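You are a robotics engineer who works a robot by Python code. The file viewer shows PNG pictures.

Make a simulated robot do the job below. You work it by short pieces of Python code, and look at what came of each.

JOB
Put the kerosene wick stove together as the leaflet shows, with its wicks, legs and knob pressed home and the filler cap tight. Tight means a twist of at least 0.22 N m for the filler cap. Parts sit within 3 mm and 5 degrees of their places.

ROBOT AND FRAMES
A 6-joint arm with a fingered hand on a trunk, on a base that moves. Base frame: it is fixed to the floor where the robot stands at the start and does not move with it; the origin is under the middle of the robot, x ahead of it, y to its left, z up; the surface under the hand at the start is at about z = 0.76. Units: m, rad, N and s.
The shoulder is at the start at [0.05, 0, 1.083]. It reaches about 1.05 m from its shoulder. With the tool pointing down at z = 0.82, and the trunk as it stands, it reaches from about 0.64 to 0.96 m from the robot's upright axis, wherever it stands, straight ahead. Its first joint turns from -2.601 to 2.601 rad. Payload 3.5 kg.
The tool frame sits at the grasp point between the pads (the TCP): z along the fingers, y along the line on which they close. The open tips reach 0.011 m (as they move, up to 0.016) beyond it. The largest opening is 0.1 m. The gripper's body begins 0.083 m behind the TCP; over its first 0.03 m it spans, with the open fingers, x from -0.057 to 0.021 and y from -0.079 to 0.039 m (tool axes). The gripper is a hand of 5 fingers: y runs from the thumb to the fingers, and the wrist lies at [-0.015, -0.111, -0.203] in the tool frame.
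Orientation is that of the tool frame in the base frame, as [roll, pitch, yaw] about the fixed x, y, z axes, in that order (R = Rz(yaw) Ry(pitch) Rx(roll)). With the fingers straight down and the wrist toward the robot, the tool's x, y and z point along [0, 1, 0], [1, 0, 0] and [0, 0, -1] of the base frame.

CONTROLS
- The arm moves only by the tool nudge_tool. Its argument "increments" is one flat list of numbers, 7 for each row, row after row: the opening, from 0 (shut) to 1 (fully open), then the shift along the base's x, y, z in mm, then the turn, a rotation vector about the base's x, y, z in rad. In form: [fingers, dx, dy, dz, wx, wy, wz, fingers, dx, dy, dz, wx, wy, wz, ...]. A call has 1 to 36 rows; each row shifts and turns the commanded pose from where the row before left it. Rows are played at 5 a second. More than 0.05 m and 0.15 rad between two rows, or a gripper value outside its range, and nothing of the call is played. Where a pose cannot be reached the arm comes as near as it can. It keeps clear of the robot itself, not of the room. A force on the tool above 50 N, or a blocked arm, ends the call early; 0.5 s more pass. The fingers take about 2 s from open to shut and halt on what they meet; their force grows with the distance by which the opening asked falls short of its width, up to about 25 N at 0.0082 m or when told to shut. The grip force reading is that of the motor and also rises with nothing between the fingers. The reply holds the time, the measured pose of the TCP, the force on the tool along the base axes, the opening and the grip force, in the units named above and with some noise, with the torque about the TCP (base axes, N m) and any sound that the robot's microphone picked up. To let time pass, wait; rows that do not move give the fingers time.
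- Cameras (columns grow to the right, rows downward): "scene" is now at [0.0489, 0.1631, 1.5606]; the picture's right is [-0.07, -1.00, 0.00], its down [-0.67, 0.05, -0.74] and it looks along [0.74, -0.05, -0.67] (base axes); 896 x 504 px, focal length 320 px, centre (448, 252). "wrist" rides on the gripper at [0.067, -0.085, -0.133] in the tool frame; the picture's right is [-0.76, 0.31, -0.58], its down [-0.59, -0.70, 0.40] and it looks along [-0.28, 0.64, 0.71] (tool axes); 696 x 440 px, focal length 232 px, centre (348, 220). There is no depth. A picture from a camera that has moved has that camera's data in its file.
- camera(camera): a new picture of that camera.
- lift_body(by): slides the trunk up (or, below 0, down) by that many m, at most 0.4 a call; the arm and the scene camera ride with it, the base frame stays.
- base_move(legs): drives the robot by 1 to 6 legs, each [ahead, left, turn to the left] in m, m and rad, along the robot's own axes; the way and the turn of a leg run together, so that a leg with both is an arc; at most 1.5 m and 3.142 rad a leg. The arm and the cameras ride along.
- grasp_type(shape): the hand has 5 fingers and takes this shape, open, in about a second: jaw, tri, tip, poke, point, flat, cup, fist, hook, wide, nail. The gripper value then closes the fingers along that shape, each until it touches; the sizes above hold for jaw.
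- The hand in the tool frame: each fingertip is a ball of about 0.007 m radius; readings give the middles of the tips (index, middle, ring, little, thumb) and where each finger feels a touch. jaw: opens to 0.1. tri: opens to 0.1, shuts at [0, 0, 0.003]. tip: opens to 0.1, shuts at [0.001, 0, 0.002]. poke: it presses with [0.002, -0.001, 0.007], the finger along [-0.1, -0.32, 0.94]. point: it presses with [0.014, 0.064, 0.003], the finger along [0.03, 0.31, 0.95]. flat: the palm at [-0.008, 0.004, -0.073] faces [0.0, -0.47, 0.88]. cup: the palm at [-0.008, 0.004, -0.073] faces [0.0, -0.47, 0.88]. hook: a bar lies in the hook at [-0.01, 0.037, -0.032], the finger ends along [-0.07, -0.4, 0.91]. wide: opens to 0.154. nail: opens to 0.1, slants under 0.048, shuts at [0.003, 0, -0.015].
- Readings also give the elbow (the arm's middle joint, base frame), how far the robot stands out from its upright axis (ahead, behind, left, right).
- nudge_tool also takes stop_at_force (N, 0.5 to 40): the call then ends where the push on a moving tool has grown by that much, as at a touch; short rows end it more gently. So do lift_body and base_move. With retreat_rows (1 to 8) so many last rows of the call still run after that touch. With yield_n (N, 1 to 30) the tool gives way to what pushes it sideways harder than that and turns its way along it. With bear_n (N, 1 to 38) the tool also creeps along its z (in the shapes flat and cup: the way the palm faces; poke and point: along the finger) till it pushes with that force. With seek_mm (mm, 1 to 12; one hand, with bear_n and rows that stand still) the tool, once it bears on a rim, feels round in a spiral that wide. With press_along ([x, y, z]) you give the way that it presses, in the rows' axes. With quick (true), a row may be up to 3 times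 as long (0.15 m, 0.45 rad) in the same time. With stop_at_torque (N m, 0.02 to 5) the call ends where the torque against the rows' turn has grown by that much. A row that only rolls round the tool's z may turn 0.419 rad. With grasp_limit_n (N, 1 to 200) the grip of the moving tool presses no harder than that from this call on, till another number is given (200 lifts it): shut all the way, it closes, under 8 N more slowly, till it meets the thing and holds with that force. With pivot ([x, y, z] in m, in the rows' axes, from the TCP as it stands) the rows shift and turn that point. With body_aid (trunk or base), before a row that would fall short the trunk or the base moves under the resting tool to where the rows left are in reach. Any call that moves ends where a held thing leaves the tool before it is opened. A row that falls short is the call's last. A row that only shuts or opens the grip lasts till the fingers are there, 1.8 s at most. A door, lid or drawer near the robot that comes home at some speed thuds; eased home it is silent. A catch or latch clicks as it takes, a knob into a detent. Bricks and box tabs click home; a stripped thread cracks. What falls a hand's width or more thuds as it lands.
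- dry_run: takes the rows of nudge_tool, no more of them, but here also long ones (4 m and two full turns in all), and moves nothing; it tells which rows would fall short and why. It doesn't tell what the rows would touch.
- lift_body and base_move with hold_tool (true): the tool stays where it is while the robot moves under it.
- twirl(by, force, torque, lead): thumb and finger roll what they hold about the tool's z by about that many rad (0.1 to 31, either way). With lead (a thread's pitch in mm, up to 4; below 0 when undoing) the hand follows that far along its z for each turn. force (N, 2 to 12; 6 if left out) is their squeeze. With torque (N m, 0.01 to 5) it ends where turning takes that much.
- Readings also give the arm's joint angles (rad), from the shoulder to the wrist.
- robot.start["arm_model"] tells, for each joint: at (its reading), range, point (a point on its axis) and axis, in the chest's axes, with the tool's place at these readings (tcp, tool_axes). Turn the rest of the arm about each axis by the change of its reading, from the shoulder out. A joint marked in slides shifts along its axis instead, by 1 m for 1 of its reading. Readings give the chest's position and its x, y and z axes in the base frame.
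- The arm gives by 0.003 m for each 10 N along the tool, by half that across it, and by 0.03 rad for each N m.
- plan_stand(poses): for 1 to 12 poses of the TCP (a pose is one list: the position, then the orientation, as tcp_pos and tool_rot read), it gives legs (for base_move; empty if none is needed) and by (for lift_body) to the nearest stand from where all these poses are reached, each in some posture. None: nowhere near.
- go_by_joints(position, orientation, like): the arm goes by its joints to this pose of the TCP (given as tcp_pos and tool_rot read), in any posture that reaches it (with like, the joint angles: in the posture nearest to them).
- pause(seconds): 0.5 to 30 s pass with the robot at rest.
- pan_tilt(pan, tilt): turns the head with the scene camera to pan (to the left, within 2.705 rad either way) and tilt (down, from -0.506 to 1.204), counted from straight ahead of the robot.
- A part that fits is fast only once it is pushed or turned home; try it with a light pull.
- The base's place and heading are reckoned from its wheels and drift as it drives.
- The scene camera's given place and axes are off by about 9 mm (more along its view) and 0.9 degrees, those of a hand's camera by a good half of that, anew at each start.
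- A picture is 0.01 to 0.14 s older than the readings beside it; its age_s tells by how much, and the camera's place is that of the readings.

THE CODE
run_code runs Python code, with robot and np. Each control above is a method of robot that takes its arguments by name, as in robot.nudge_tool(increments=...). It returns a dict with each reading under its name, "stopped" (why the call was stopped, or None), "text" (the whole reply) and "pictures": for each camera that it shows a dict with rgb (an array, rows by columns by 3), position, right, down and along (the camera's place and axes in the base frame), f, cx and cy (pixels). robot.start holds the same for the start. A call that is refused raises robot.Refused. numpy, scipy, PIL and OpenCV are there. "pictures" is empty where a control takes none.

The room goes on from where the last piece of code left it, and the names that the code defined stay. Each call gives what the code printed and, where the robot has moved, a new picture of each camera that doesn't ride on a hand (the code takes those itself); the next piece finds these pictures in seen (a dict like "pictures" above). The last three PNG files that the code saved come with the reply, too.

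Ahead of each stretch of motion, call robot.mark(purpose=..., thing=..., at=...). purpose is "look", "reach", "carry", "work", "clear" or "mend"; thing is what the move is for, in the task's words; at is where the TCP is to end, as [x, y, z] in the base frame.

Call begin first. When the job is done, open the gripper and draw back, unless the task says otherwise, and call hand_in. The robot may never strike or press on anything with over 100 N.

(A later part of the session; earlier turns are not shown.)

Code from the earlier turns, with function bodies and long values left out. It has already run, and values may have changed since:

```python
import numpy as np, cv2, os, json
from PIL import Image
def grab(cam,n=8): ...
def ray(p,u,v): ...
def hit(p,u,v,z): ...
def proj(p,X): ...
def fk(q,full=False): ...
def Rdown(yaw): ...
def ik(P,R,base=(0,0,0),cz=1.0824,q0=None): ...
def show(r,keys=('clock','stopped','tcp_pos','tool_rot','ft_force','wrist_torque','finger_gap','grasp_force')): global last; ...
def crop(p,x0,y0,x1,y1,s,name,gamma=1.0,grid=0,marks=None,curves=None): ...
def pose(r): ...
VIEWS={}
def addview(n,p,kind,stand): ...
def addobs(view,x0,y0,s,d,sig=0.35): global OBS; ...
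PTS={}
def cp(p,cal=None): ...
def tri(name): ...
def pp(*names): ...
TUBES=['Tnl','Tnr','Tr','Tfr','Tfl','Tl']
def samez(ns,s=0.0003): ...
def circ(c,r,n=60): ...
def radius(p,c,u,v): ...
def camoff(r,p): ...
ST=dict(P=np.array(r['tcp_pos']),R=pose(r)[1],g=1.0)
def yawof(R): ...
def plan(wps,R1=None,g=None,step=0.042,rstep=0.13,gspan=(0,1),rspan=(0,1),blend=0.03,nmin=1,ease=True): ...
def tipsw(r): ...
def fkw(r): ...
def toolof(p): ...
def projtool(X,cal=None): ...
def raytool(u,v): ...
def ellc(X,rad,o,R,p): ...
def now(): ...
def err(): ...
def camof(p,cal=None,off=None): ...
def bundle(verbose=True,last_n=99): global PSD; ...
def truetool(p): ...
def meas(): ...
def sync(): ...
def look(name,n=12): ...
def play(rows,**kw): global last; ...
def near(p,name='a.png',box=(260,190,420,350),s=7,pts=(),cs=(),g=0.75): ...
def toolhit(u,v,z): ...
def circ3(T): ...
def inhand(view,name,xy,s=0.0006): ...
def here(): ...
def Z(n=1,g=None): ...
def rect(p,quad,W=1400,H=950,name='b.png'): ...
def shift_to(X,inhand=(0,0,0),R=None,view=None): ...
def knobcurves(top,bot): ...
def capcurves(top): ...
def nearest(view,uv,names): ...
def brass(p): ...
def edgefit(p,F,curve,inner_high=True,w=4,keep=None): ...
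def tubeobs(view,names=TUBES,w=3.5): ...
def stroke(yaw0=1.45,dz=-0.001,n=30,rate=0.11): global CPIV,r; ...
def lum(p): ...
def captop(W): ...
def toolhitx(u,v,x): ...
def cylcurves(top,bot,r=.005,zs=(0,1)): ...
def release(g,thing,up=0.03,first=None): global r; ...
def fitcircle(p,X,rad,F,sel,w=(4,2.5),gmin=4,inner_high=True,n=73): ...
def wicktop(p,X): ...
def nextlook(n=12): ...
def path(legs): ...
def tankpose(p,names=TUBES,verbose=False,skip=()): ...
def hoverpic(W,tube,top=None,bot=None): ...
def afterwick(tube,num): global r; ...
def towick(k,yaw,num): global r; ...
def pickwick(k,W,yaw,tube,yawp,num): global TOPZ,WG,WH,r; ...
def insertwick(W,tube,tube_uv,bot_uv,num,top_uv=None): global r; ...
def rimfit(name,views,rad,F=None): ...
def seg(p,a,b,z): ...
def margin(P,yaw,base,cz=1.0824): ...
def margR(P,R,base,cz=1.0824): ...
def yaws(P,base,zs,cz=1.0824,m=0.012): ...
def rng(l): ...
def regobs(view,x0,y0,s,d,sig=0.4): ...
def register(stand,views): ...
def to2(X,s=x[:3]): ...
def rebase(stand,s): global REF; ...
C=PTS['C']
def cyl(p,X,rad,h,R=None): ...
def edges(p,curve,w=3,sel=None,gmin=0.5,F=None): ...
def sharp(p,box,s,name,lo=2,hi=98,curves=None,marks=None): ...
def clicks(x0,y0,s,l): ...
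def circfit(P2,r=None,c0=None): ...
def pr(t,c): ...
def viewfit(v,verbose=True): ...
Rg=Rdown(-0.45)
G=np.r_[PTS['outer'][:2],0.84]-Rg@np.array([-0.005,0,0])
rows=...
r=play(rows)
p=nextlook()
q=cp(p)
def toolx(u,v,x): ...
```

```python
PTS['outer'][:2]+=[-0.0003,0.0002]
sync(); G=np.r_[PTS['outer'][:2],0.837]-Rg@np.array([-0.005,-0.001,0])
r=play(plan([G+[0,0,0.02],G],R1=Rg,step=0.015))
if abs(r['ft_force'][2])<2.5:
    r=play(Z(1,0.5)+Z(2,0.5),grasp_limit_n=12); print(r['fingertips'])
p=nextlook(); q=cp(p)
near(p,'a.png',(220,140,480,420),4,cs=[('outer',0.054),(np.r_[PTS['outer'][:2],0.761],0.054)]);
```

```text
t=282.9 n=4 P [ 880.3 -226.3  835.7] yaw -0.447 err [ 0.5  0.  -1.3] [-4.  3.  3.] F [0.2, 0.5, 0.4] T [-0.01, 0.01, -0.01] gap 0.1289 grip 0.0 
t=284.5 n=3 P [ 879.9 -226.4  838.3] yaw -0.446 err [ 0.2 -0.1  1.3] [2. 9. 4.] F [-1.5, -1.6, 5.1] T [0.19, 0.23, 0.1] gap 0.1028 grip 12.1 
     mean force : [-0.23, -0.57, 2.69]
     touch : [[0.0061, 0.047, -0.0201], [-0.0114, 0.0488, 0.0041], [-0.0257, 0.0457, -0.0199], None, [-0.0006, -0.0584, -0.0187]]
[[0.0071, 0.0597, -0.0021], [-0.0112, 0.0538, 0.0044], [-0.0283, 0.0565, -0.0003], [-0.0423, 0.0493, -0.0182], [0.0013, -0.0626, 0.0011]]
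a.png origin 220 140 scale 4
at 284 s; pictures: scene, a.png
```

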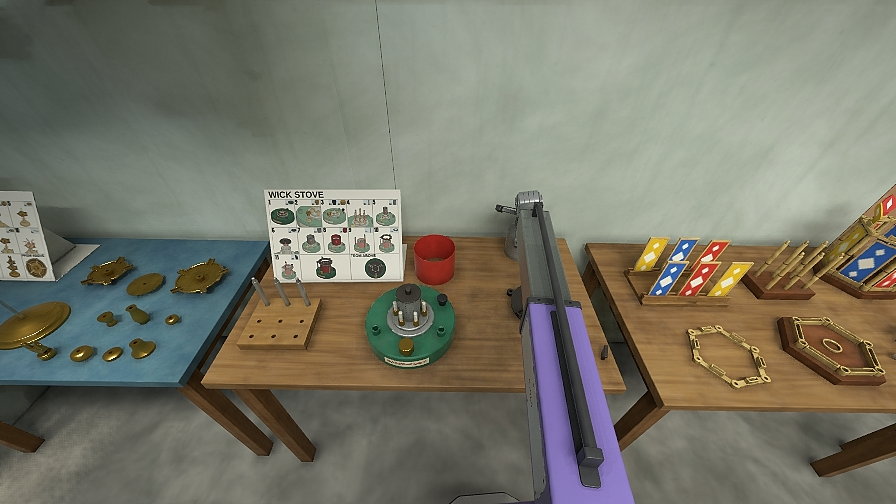

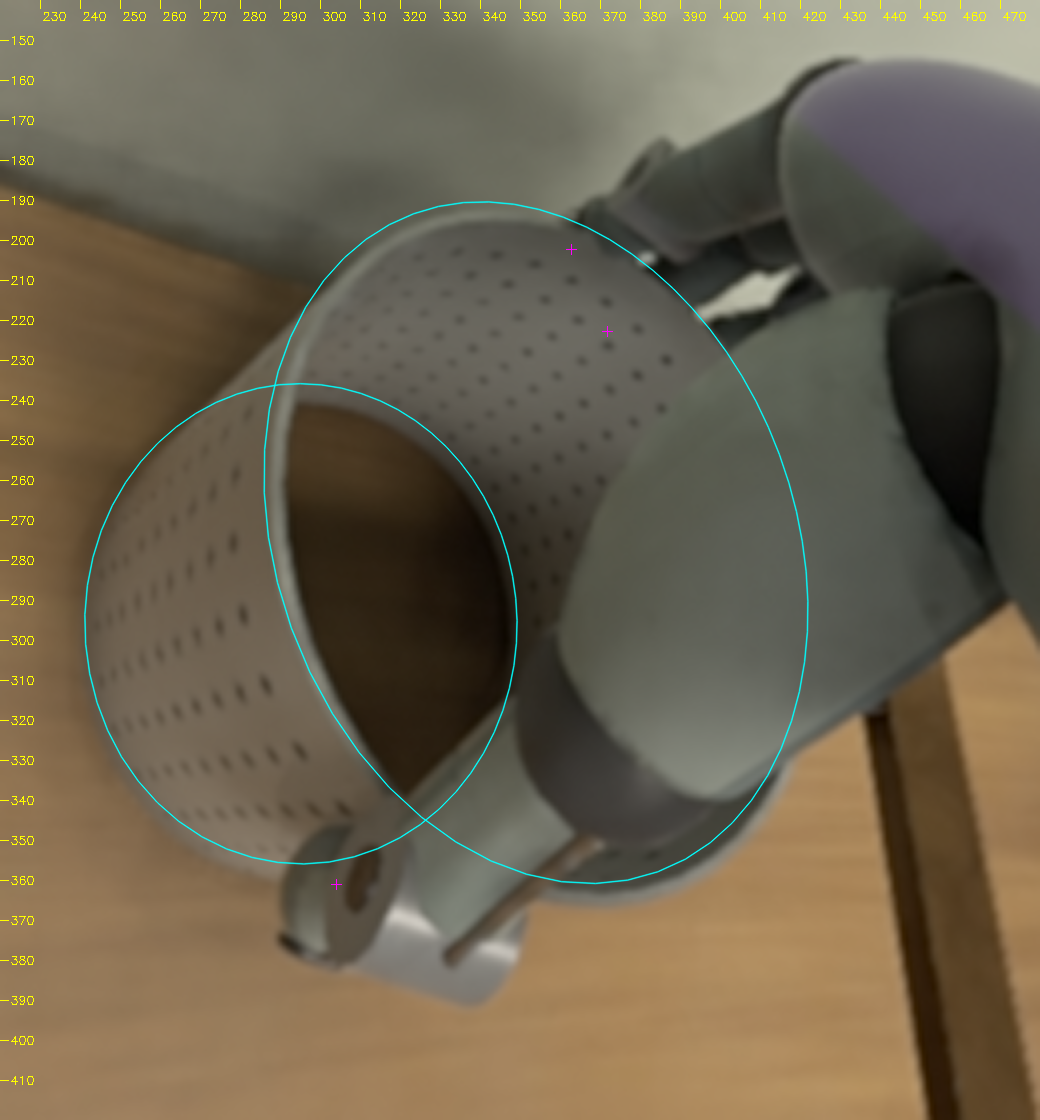

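```python
sync(); P0=ST['P'].copy(); ZB_o=P0[2]-0.761
Rp=Rdown(-0.55); inh=np.array([-0.005,-0.005,0])
T=np.r_[C[:2],0.8285+ZB_o]-Rp@inh
robot.mark(purpose='carry',thing='outer sleeve',at=[float(v) for v in T])
r=play(plan([P0+[0,0,0.03]],R1=Rg,step=0.012)); print(r['fingertips'])
p=nextlook(); q=cp(p); Tt,Rt=truetool(p)
top=Tt+Rt@np.array([-0.005,-0.005,-0.018])
near(p,'a.png',(220,140,480,420),4,cs=[(top,0.054),(top+Rt@np.array([0,0,0.095]),0.054)]);
```

```text
t=285.9 n=5 P [ 881.7 -226.5  864.3] yaw -0.458 err [ 1.8 -0.  -4.1] [-3. -8. -8.] F [0.1, -0.9, -1.1] T [0.01, -0.05, -0.01] gap 0.104 grip 12.1 
     touch : [[0.0063, 0.0468, -0.0199], [-0.0113, 0.0482, 0.0038], [-0.0251, 0.0448, -0.0202], None, [0.0003, -0.0589, -0.0173]]
[[0.0069, 0.0574, -0.0016], [-0.0105, 0.0527, 0.0036], [-0.0272, 0.0557, 0.0003], [-0.0423, 0.0493, -0.0182], [0.0004, -0.0634, 0.0003]]
a.png origin 220 140 scale 4
at 286 s; pictures: scene, a.png
```

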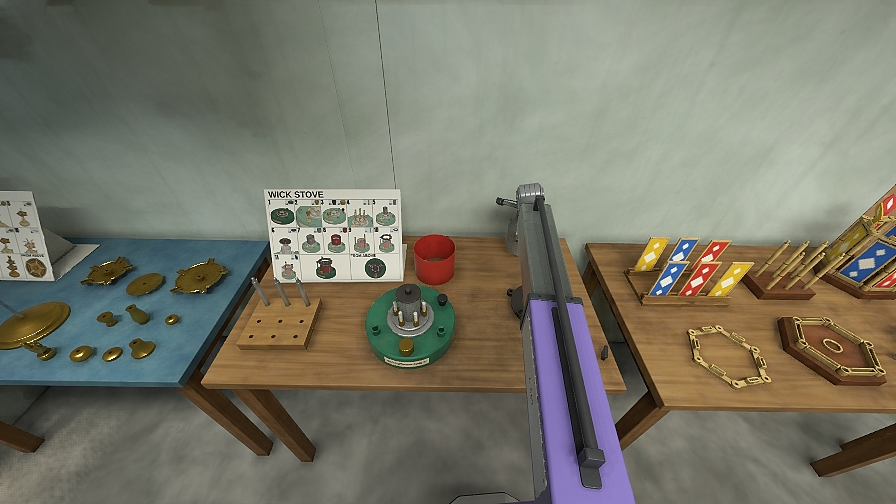

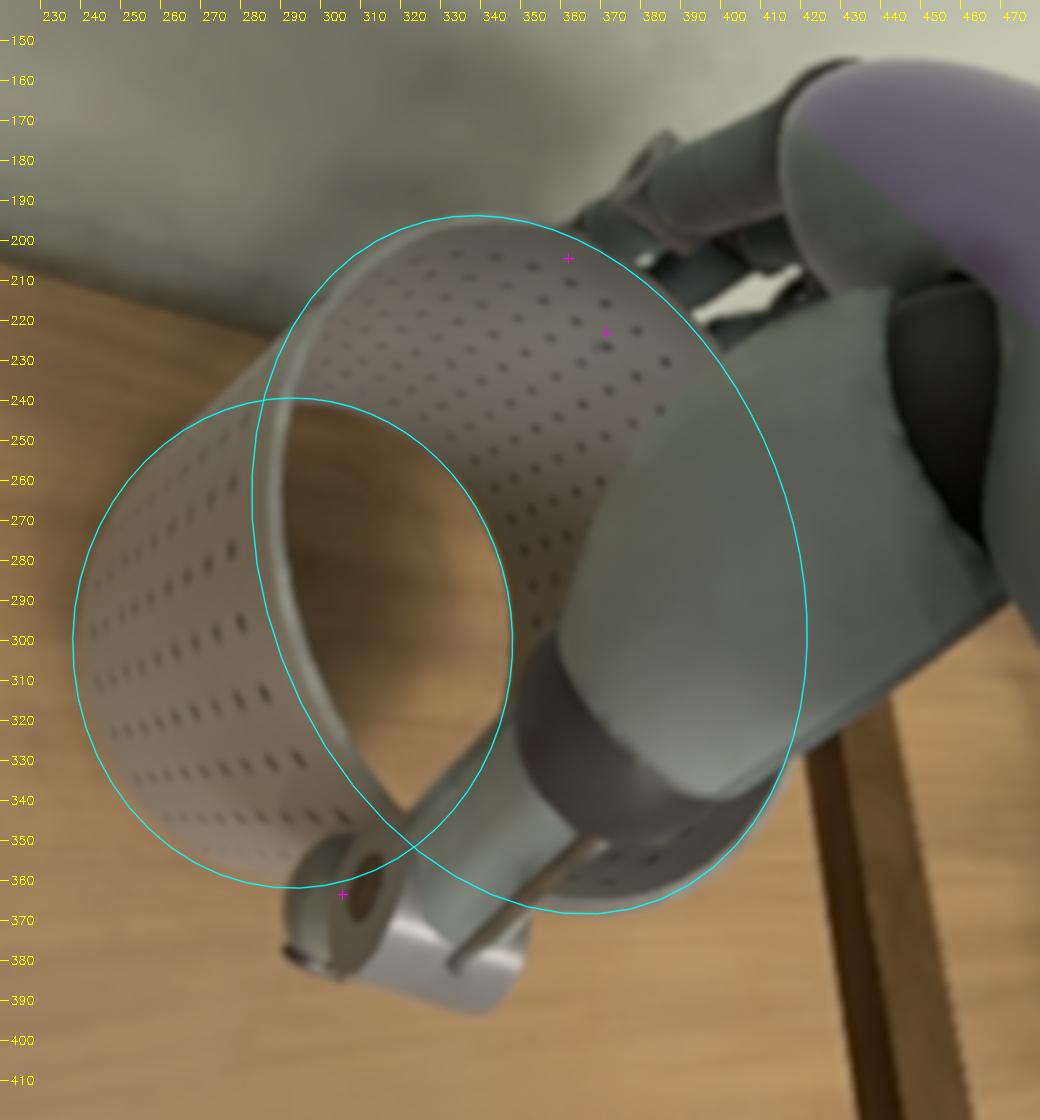

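```python
sync(); P0=ST['P'].copy(); inh=np.array([-0.0065,-0.0045,0]); T=np.r_[C[:2],0.8285+ZB_o]-Rp@inh
rows=path([([np.r_[P0[0]-0.02,P0[1]+0.02,0.95],np.r_[0.68,-0.02,1.032],np.r_[T[:2],1.032]],dict(R1=Rp,step=0.038,blend=0.07)),([np.r_[T[:2],0.870+ZB_o]],dict(step=0.022))])
print(len(rows)); print(robot.dry_run(increments=[float(v) for row in rows for v in row])['text'][:300])
r=play(rows); print(r['fingertips'])
p=nextlook(); q=cp(p); Tt,Rt=truetool(p)
top=Tt+Rt@np.array([-0.0065,-0.0045,-0.018])
sharp(p,(170,160,450,420),4,'a.png',1,99,curves=[proj(q,circ(top+Rt@np.array([0,0,0.095]),0.054)),proj(q,circ(np.r_[C[:2],0.836],0.050)),proj(q,circ(np.r_[C[:2],0.8285],0.065)),proj(q,circ(PTS['Sf'],0.0115))]);
```

```text
23
every row is in reach
fingertips at the last pose, as now bent (base frame): [[0.605, 0.135, 0.95], [0.593, 0.122, 0.945], [0.587, 0.106, 0.948], [0.572, 0.096, 0.966], [0.498, 0.192, 0.948]]
t=290.8 n=23 P [552.5 157.4 948. ] yaw -0.542 err [-1.3 -1.3  0.7] [ 2. -2.  8.] F [-0.3, -0.5, -1.4] T [-0.02, -0.06, -0.01] gap 0.1039 grip 13.2 
     touch : [[0.006, 0.0466, -0.0205], [-0.0102, 0.048, 0.0043], [-0.0265, 0.0434, -0.0192], None, [-0.0007, -0.0595, -0.008]]
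[[0.0069, 0.0574, -0.0016], [-0.0101, 0.0528, 0.004], [-0.0279, 0.0553, 0.0001], [-0.0423, 0.0493, -0.0182], [0.0004, -0.0638, -0.0007]]
a.png origin 170 160 scale 4
at 291 s; pictures: scene, a.png
```

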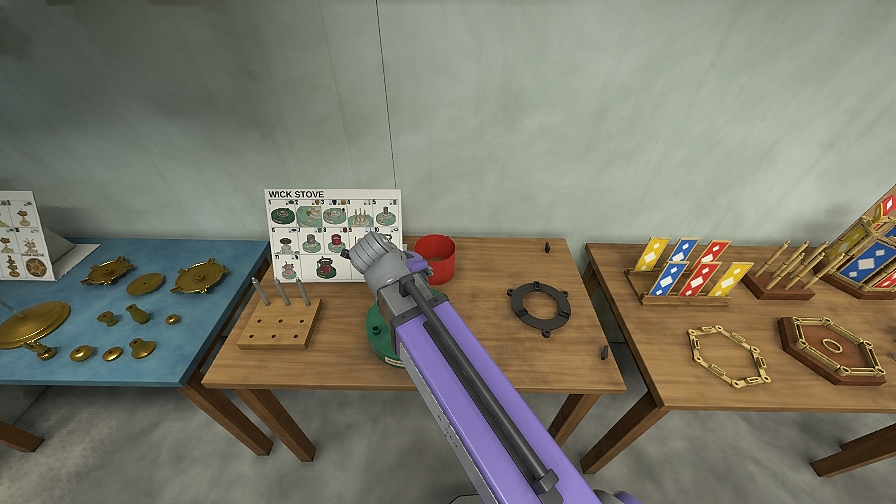

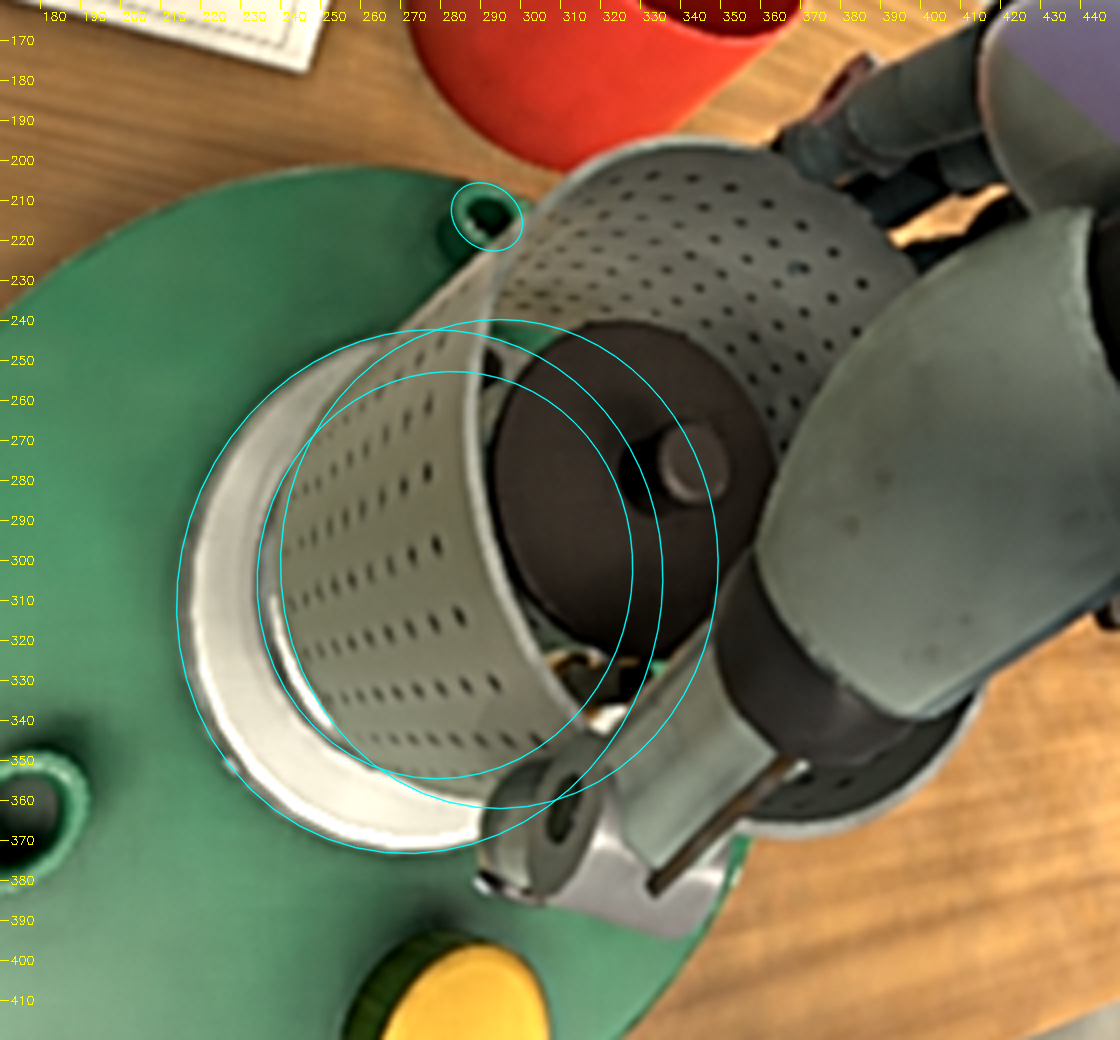

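```python
print(list(VIEWS)[-4:])
DN=np.array([-0.88,0.47])
def fitc(v,X,rad,sel,w=3,r=None,tag='',gmin=0.5):
    p=VIEWS[v]; q=cp(p); X=np.array(X,float)
    e=edges(p,proj(q,circ(X,rad,181)),w,sel,gmin); P3=np.array([hit(q,*uv,X[2]) for uv in e]); c=circfit(P3[:,:2],r,X[:2]); pr('%s %s z=%.1f n=%d'%(v,tag,X[2]*1000,len(e)),c); return np.r_[c[0],X[2]],c[1],e
fitc('W88',np.r_[PTS['outer'][:2],0.761],0.054,lambda n,e:(n@DN>0.05),tag='bottom outer')
fitc('W88',np.r_[PTS['outer'][:2],0.761],0.0518,lambda n,e:(n@DN<-0.05)&(e[:,0]>277)&(e[:,1]<325),tag='bottom inner')
fitc('W88',PTS['outer'],0.054,lambda n,e:(n@DN<-0.05)&(e[:,1]<250)&(e[:,0]>290),tag='top outer',w=2)
# steps, seen free in W86/W81
regobs('W86',210,195,6,dict(kTfl=(369,350),kTl=(232,548),kTnl=(343,790),kTnr=(579,778),Sf=(408,139),Sr=(772,875)),0.35); viewfit('W86')
for v in ('W81','W84','W86'):
    fitc(v,np.r_[C[:2],0.8225],0.0645,lambda n,e:(n@DN>0.1)&(e[:,0]<290),tag='step1 foot',w=2.5)
    fitc(v,np.r_[C[:2],0.8285],0.0492,lambda n,e:(n@DN>0.1)&(e[:,0]<290),tag='step2 foot',w=1.5)
p=VIEWS['W91']; sharp(p,(205,230,345,380),8,'a.png',1,99);
```

```text
['W88', 'W89', 'W90', 'W91']
W88 bottom outer z=761.0 n=65 [ 875.7 -230.6] r 53.9 res 0.58
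W88 bottom inner z=761.0 n=74 [ 875.2 -230.2] r 52.0 res 0.10
W88 top outer z=856.0 n=47 [ 876.3 -230.8] r 54.2 res 0.32
W86 off [ 0.2  0.8  0.3 -0.2 -0.4  1. ] {'kTfl': [0.6, 0.1], 'kTl': [-0.6, 0.2], 'kTnl': [-0.5, -0.2], 'kTnr': [0.3, 0.1], 'Sf': [-0.1, -0.0], 'Sr': [0.4, -0.4]}
W81 step1 foot z=822.5 n=59 [547.3 152.7] r 65.7 res 0.37
W81 step2 foot z=828.5 n=38 [547.1 153. ] r 50.4 res 0.18
W84 step1 foot z=822.5 n=70 [547.4 152.6] r 65.9 res 0.47
W84 step2 foot z=828.5 n=38 [547.  152.9] r 50.4 res 0.06
W86 step1 foot z=822.5 n=54 [546.5 152.3] r 65.7 res 0.23
W86 step2 foot z=828.5 n=41 [549.2 151.9] r 53.2 res 0.48
a.png origin 205 230 scale 8
at 291 s; pictures: a.png
```

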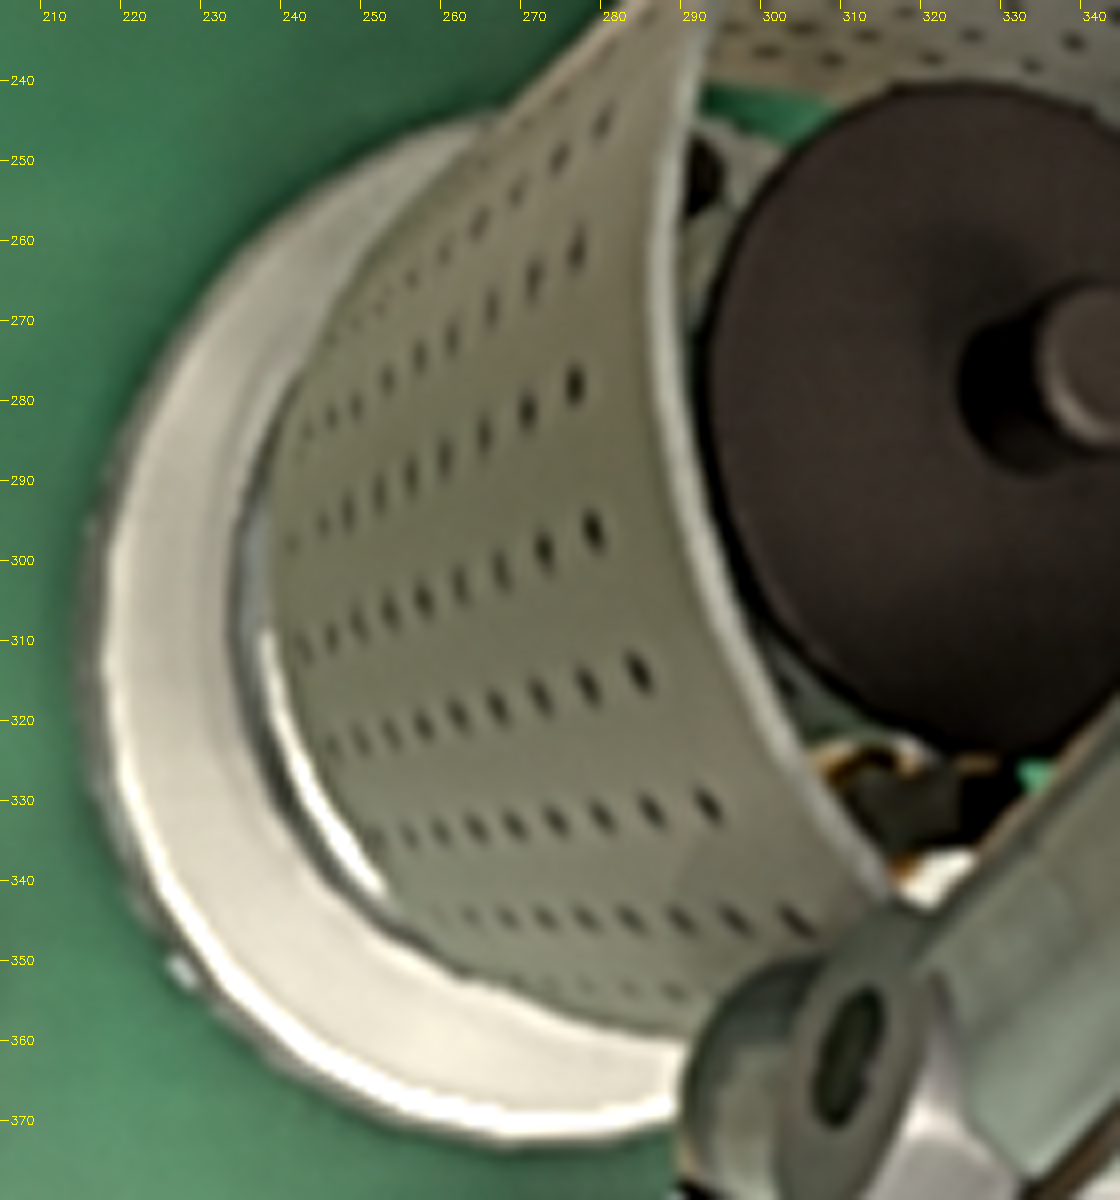

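```python
for v in ('W81','W84'):
    fitc(v,np.r_[C[:2],0.8285],0.064,lambda n,e:(n@DN>-0.3)&(e[:,0]<290),tag='step1 top',w=1.5)
    fitc(v,np.r_[C[:2],0.836],0.0487,lambda n,e:(n@DN>0.1)&(e[:,0]<290),tag='step2 top',w=1.5)
p=VIEWS['W91']; q=cp(p); Tt,Rt=truetool(p)
fitc('W91',np.r_[C[:2],0.8285],0.064,lambda n,e:(n@DN>-0.3)&(e[:,0]<286)&(e[:,1]>245)&((e[:,0]<262)|(e[:,1]>300)),tag='step1 top',w=1.5)
fitc('W91',np.r_[C[:2],0.9235],0.0328,lambda n,e:(n@DN<0)&(e[:,1]<270),tag='disc',w=2.5)
e=clicks(205,230,8,[(270,600),(272,500),(275,660),(295,740),(335,820),(390,895),(480,980),(560,1015),(640,1035),(680,1041),(330,305),(400,215)])
zb=Tt[2]-ZB_o
P3=np.array([hit(q,*uv,zb) for uv in e]); pr('sleeve bottom',circfit(P3[:,:2],None,C[:2])); pr('sleeve bottom',circfit(P3[:,:2],0.054,C[:2]))
fitc('W91',np.r_[C[:2],zb+0.095],0.054,lambda n,e:((e[:,1]<215)&(e[:,0]<360))|((e[:,1]>345)&(e[:,0]>362)),tag='top outer',w=3)
print(Tt,zb)
```

```text
W81 step1 top z=828.5 n=76 [546.7 154.5] r 64.5 res 0.22
W81 step2 top z=836.0 n=70 [546.1 155.7] r 48.9 res 0.11
W84 step1 top z=828.5 n=71 [546.7 154.5] r 64.7 res 0.23
W84 step2 top z=836.0 n=60 [546.  155.7] r 49.0 res 0.12
W91 step1 top z=828.5 n=38 [546.8 155.5] r 64.0 res 0.21
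W91 disc z=923.5 n=46 [547.7 153.3] r 32.8 res 0.09
sleeve bottom [546.3 156.5] r 53.1 res 0.14
sleeve bottom [546.8 155.6] r 54.0 res 0.20
W91 top outer z=965.7 n=44 [546.1 154.8] r 53.5 res 0.31
[0.55253445 0.15744006 0.94801215] 0.87067425321687
at 291 s; pictures: none, as the robot has not moved
```

```python
P0=ST['P'].copy()
rows=plan([P0+[0,0,-0.032]],step=0.011,ease=False)+[[ST['g'],0,0,-3,0,0,0]]*6
r=play(rows,stop_at_force=4)
print('bottom z',meas()[0][2]-ZB_o)
p=nextlook(); q=cp(p)
sharp(p,(170,160,450,420),4,'a.png',1,99,curves=[proj(q,circ(np.r_[C[:2],0.8285],0.054)),proj(q,circ(np.r_[C[:2],0.9235],0.054)),proj(q,circ(np.r_[C[:2],0.8285],0.064)),proj(q,circ(PTS['Sf'],0.0115))]);
```

```text
t=293.6 n=9 P [553.8 158.4 907.3] yaw -0.542 err [-0.1 -0.3 10. ] [1. 2. 8.] F [0.9, -1.3, 0.4] T [0.01, 0.05, 0.01] gap 0.1034 grip 11.8 STOP stopped in row 8: the force on the tool changed by as much as was asked; the commanded pose now lies on the row's line, as far along as the tool got
     touch : [[0.0055, 0.0464, -0.0195], [-0.0108, 0.048, 0.005], [-0.0242, 0.0439, -0.0185], None, [0.0006, -0.0587, -0.0098]]
     stopped in row 8 : the force on the tool changed by as much as was asked; the commanded pose now lies on the row's line, as far along as the tool got
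bottom z 0.8300008433100675
a.png origin 170 160 scale 4
at 294 s; pictures: scene, a.png
```

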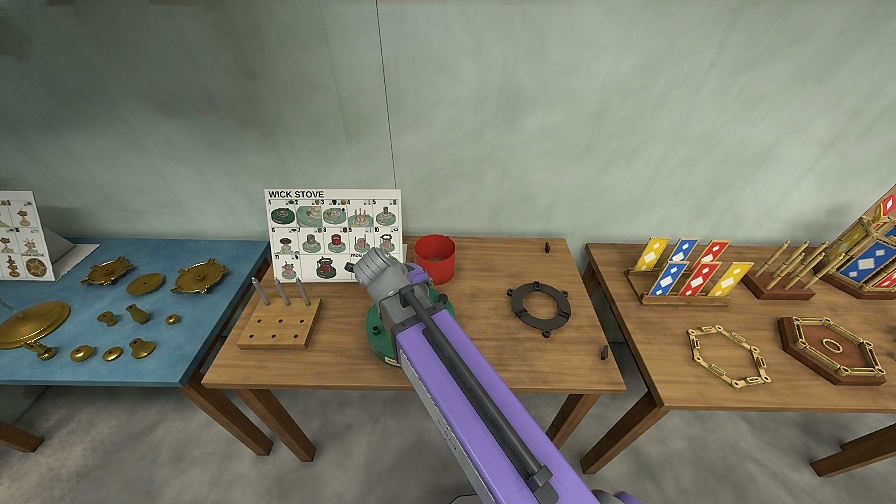

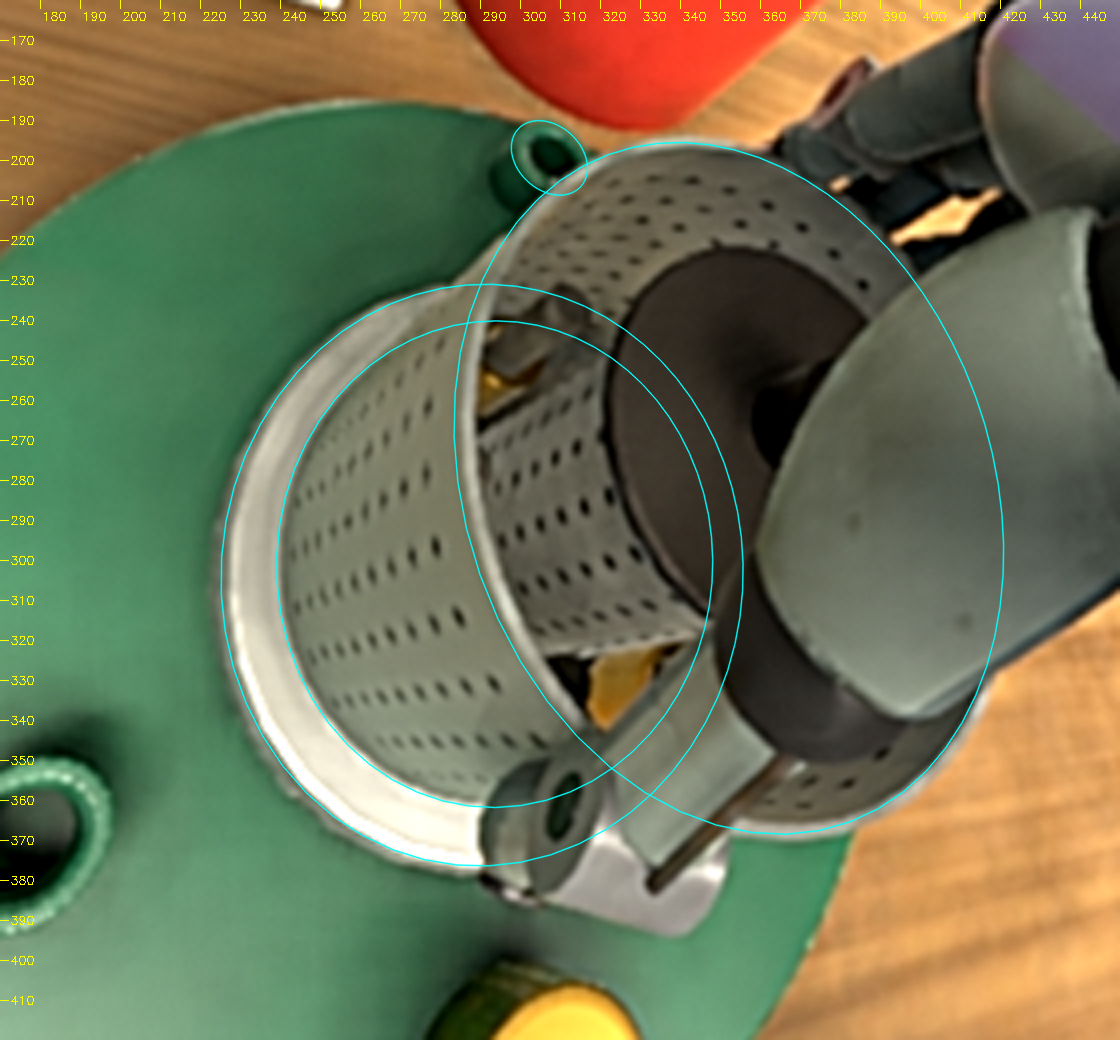

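```python
sync(); P0=ST['P'].copy()
robot.mark(purpose='clear',thing='outer sleeve',at=[float(v) for v in P0+[0,0,0.05]])
ST['g']=0.84
r=play(Z(1,0.84)+plan([P0+[0,0,0.05]],g=0.92,step=0.024))
p=nextlook(); WOUT=p; q=cp(p)
sharp(p,(170,160,450,420),4,'b.png',1,99,curves=[proj(q,circ(np.r_[C[:2],0.829],0.054)),proj(q,circ(np.r_[C[:2],0.9245],0.054)),proj(q,circ(np.r_[C[:2],0.9235],0.0328)),proj(q,circ(PTS['Sf'],0.0115))]);
Rg=Rdown(-0.55); G=np.r_[PTS['red'][:2],0.852]-Rg@np.array([-0.005,0.001,0])
robot.mark(purpose='reach',thing='red shield',at=[float(v) for v in G])
sync(); P0=ST['P'].copy()
rows=plan([np.r_[0.70,0.11,0.958],np.r_[G[:2],0.925],np.r_[G[:2],0.874]],R1=Rg,g=1.0,step=0.04,blend=0.05,gspan=(0,0.5))
r=play(rows); print(r['fingertips'])
p=nextlook(); q=cp(p)
near(p,'a.png',(190,120,470,440),4,cs=[('red',0.0685),(np.r_[PTS['red'][:2],0.761],0.0685)]);
```

```text
t=296.1 n=5 P [552.6 159.5 956.2] yaw -0.542 err [-1.2  1.1 -1.2] [-0. -3.  1.] F [0.3, -0.4, 0.1] T [-0.02, 0.01, 0.0] gap 0.1418 grip 0.0 
b.png origin 170 160 scale 4
t=298.4 n=10 P [787.5  88.1 875.1] yaw -0.551 err [ 0.3 -0.5  1.1] [-0. -1. -1.] F [0.4, 0.2, 0.5] T [0.02, -0.01, -0.01] gap 0.1523 grip 0.0 
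[[0.0072, 0.0831, -0.0205], [-0.0115, 0.0851, -0.0158], [-0.0284, 0.0846, -0.02], [-0.0475, 0.0752, -0.044], [0.0, -0.0854, -0.0135]]
a.png origin 190 120 scale 4
at 298 s; pictures: scene, b.png, a.png
```

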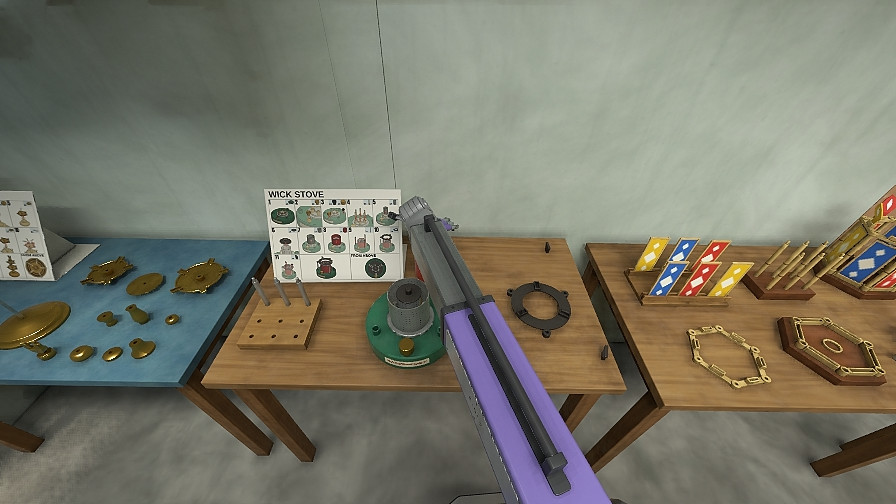

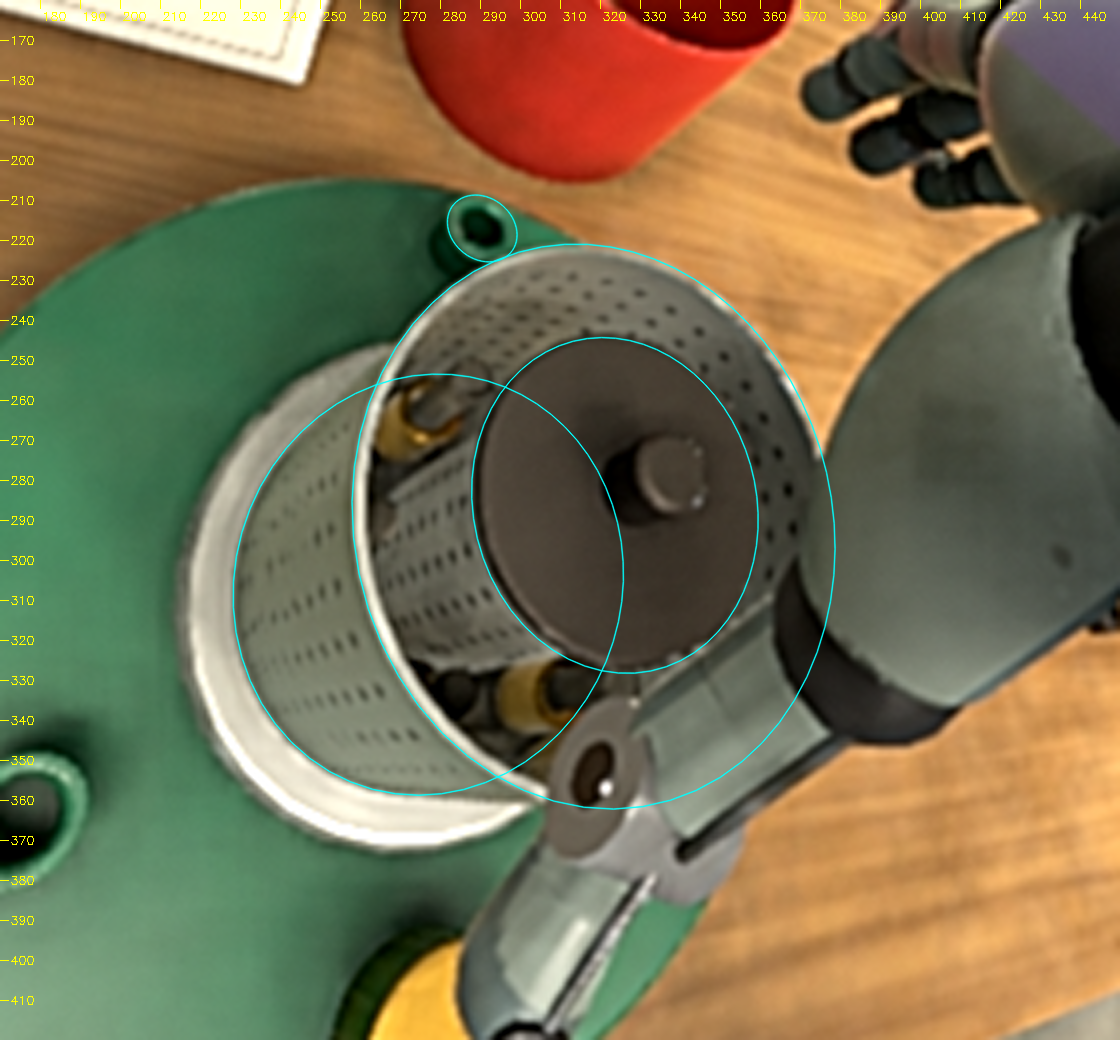

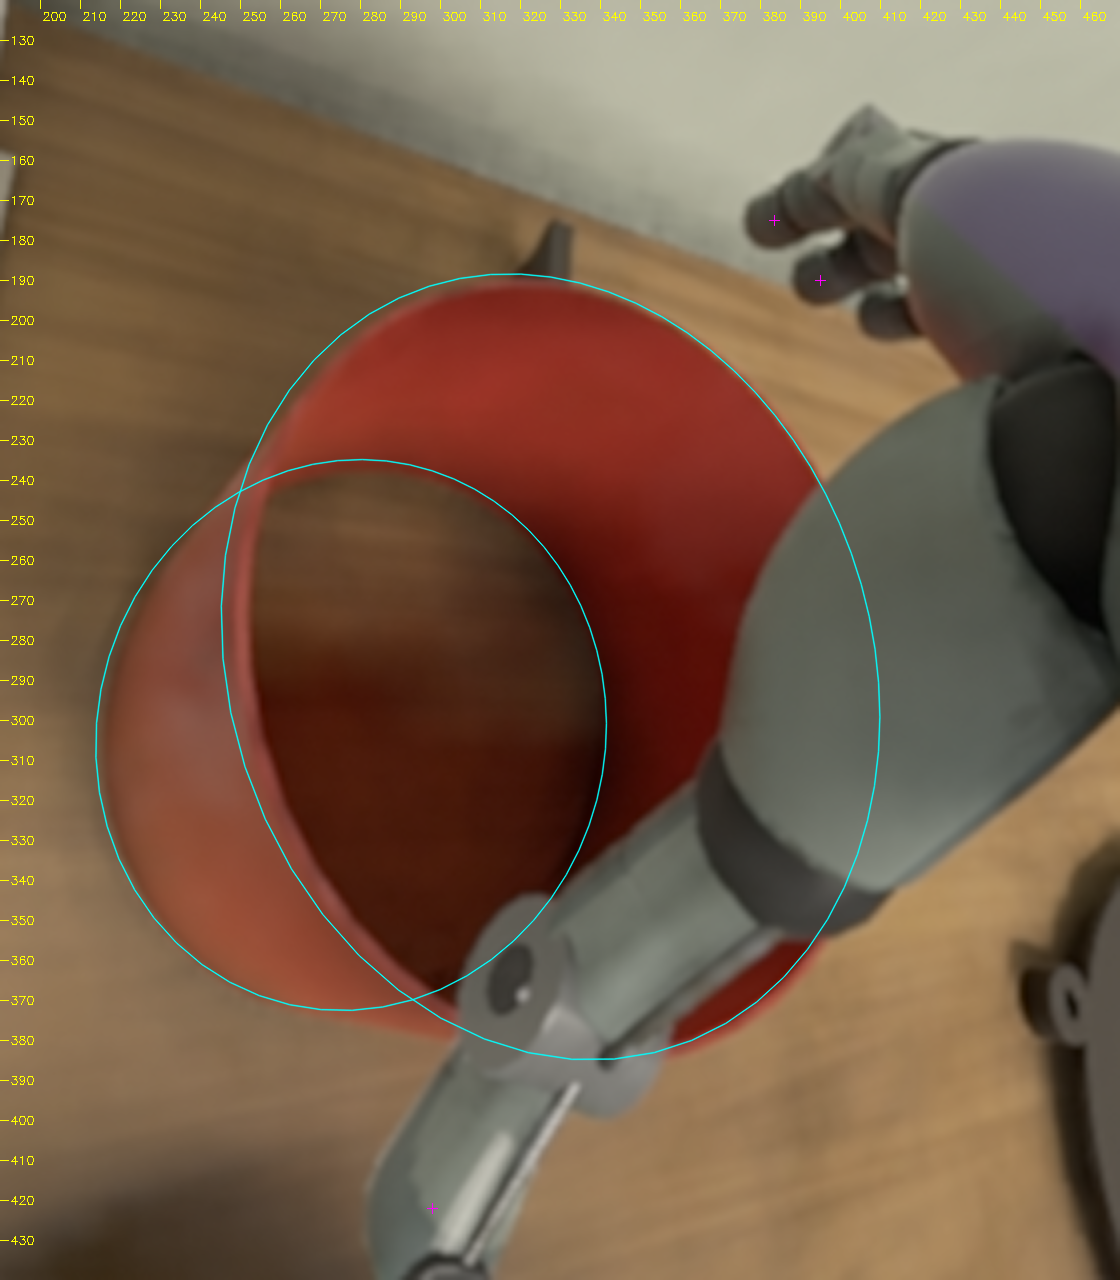

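```python
print(list(VIEWS)[-2:])
for z in (0.866,0.868,0.870):
    fitc('W94',np.r_[PTS['red'][:2]+[0,-0.001],z],0.068,lambda n,e:((e[:,1]<238)&(e[:,0]>262)&(np.abs(e[:,0]-325)>9))|((e[:,1]>360)&(e[:,0]>362)),tag='top outer',w=3)
fitc('W94',np.r_[PTS['red'][:2],0.761],0.068,lambda n,e:(n@DN>0.1),tag='bottom outer',w=3)
fitc('W94',np.r_[PTS['red'][:2],0.761],0.066,lambda n,e:(n@DN<-0.05)&(e[:,0]>262)&(e[:,1]<290),tag='bottom inner',w=3)
print('thumb IP mid',(toolx(329,377,0.0)*1000).round(1))
print(truetool(VIEWS['W94'])[0])
```

```text
['W93', 'W94']
W94 top outer z=866.0 n=68 [785.4  81. ] r 68.8 res 0.33
W94 top outer z=868.0 n=64 [784.9  82.5] r 67.8 res 0.19
W94 top outer z=870.0 n=66 [784.4  84. ] r 66.8 res 0.16
W94 bottom outer z=761.0 n=61 [784.3  81.7] r 69.1 res 0.32
W94 bottom inner z=761.0 n=57 [784.3  82.3] r 66.2 res 0.20
thumb IP mid [  0.  -67.6 -26.2]
[0.78749468 0.08808684 0.87512252]
at 298 s; pictures: none, as the robot has not moved
```

```python
PTS['red']=np.array([0.7846,0.0824,0.868])
sync(); G=np.r_[PTS['red'][:2],0.851]-Rg@np.array([-0.006,0.003,0])
r=play(plan([G+[0,0,0.014],G],R1=Rg,step=0.007,ease=False),stop_at_force=2.5)
p=nextlook(); q=cp(p)
near(p,'b.png',(190,120,490,440),4,cs=[('red',0.068),(np.r_[PTS['red'][:2],0.761],0.068)]);
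if not r['stopped']:
    r=play(Z(1,0.7)+Z(2,0.7),grasp_limit_n=12); print(r['fingertips'])
    p=nextlook(); q=cp(p)
    near(p,'a.png',(190,120,490,440),4,cs=[('red',0.068),(np.r_[PTS['red'][:2],0.761],0.068)]);
```

```text
t=299.7 n=4 P [784.3  89.6 850.8] yaw -0.550 err [-0.9  0.5 -0.2] [-0. -1. -0.] F [0.4, 0.5, 2.2] T [0.08, 0.16, 0.0] gap 0.1528 grip 0.1 
     touch : [None, None, None, None, [-0.0011, -0.0654, -0.0165]]
b.png origin 190 120 scale 4
t=300.9 n=3 P [784.8  88.2 852.1] yaw -0.548 err [-0.4 -0.9  1.1] [1. 5. 2.] F [1.2, -0.7, 5.2] T [0.1, 0.2, 0.04] gap 0.1449 grip 4.6 
     mean force : [1.02, -0.87, 4.38]
     touch : [[0.0058, 0.0682, -0.0154], [-0.0102, 0.0711, -0.016], [-0.0267, 0.067, -0.0158], None, [0.0001, -0.0671, -0.0156]]
[[0.0066, 0.0767, -0.0142], [-0.0106, 0.0787, -0.0097], [-0.0273, 0.0749, -0.0112], [-0.0438, 0.0665, -0.0321], [0.0, -0.0829, -0.0124]]
a.png origin 190 120 scale 4
at 301 s; pictures: scene, b.png, a.png
```

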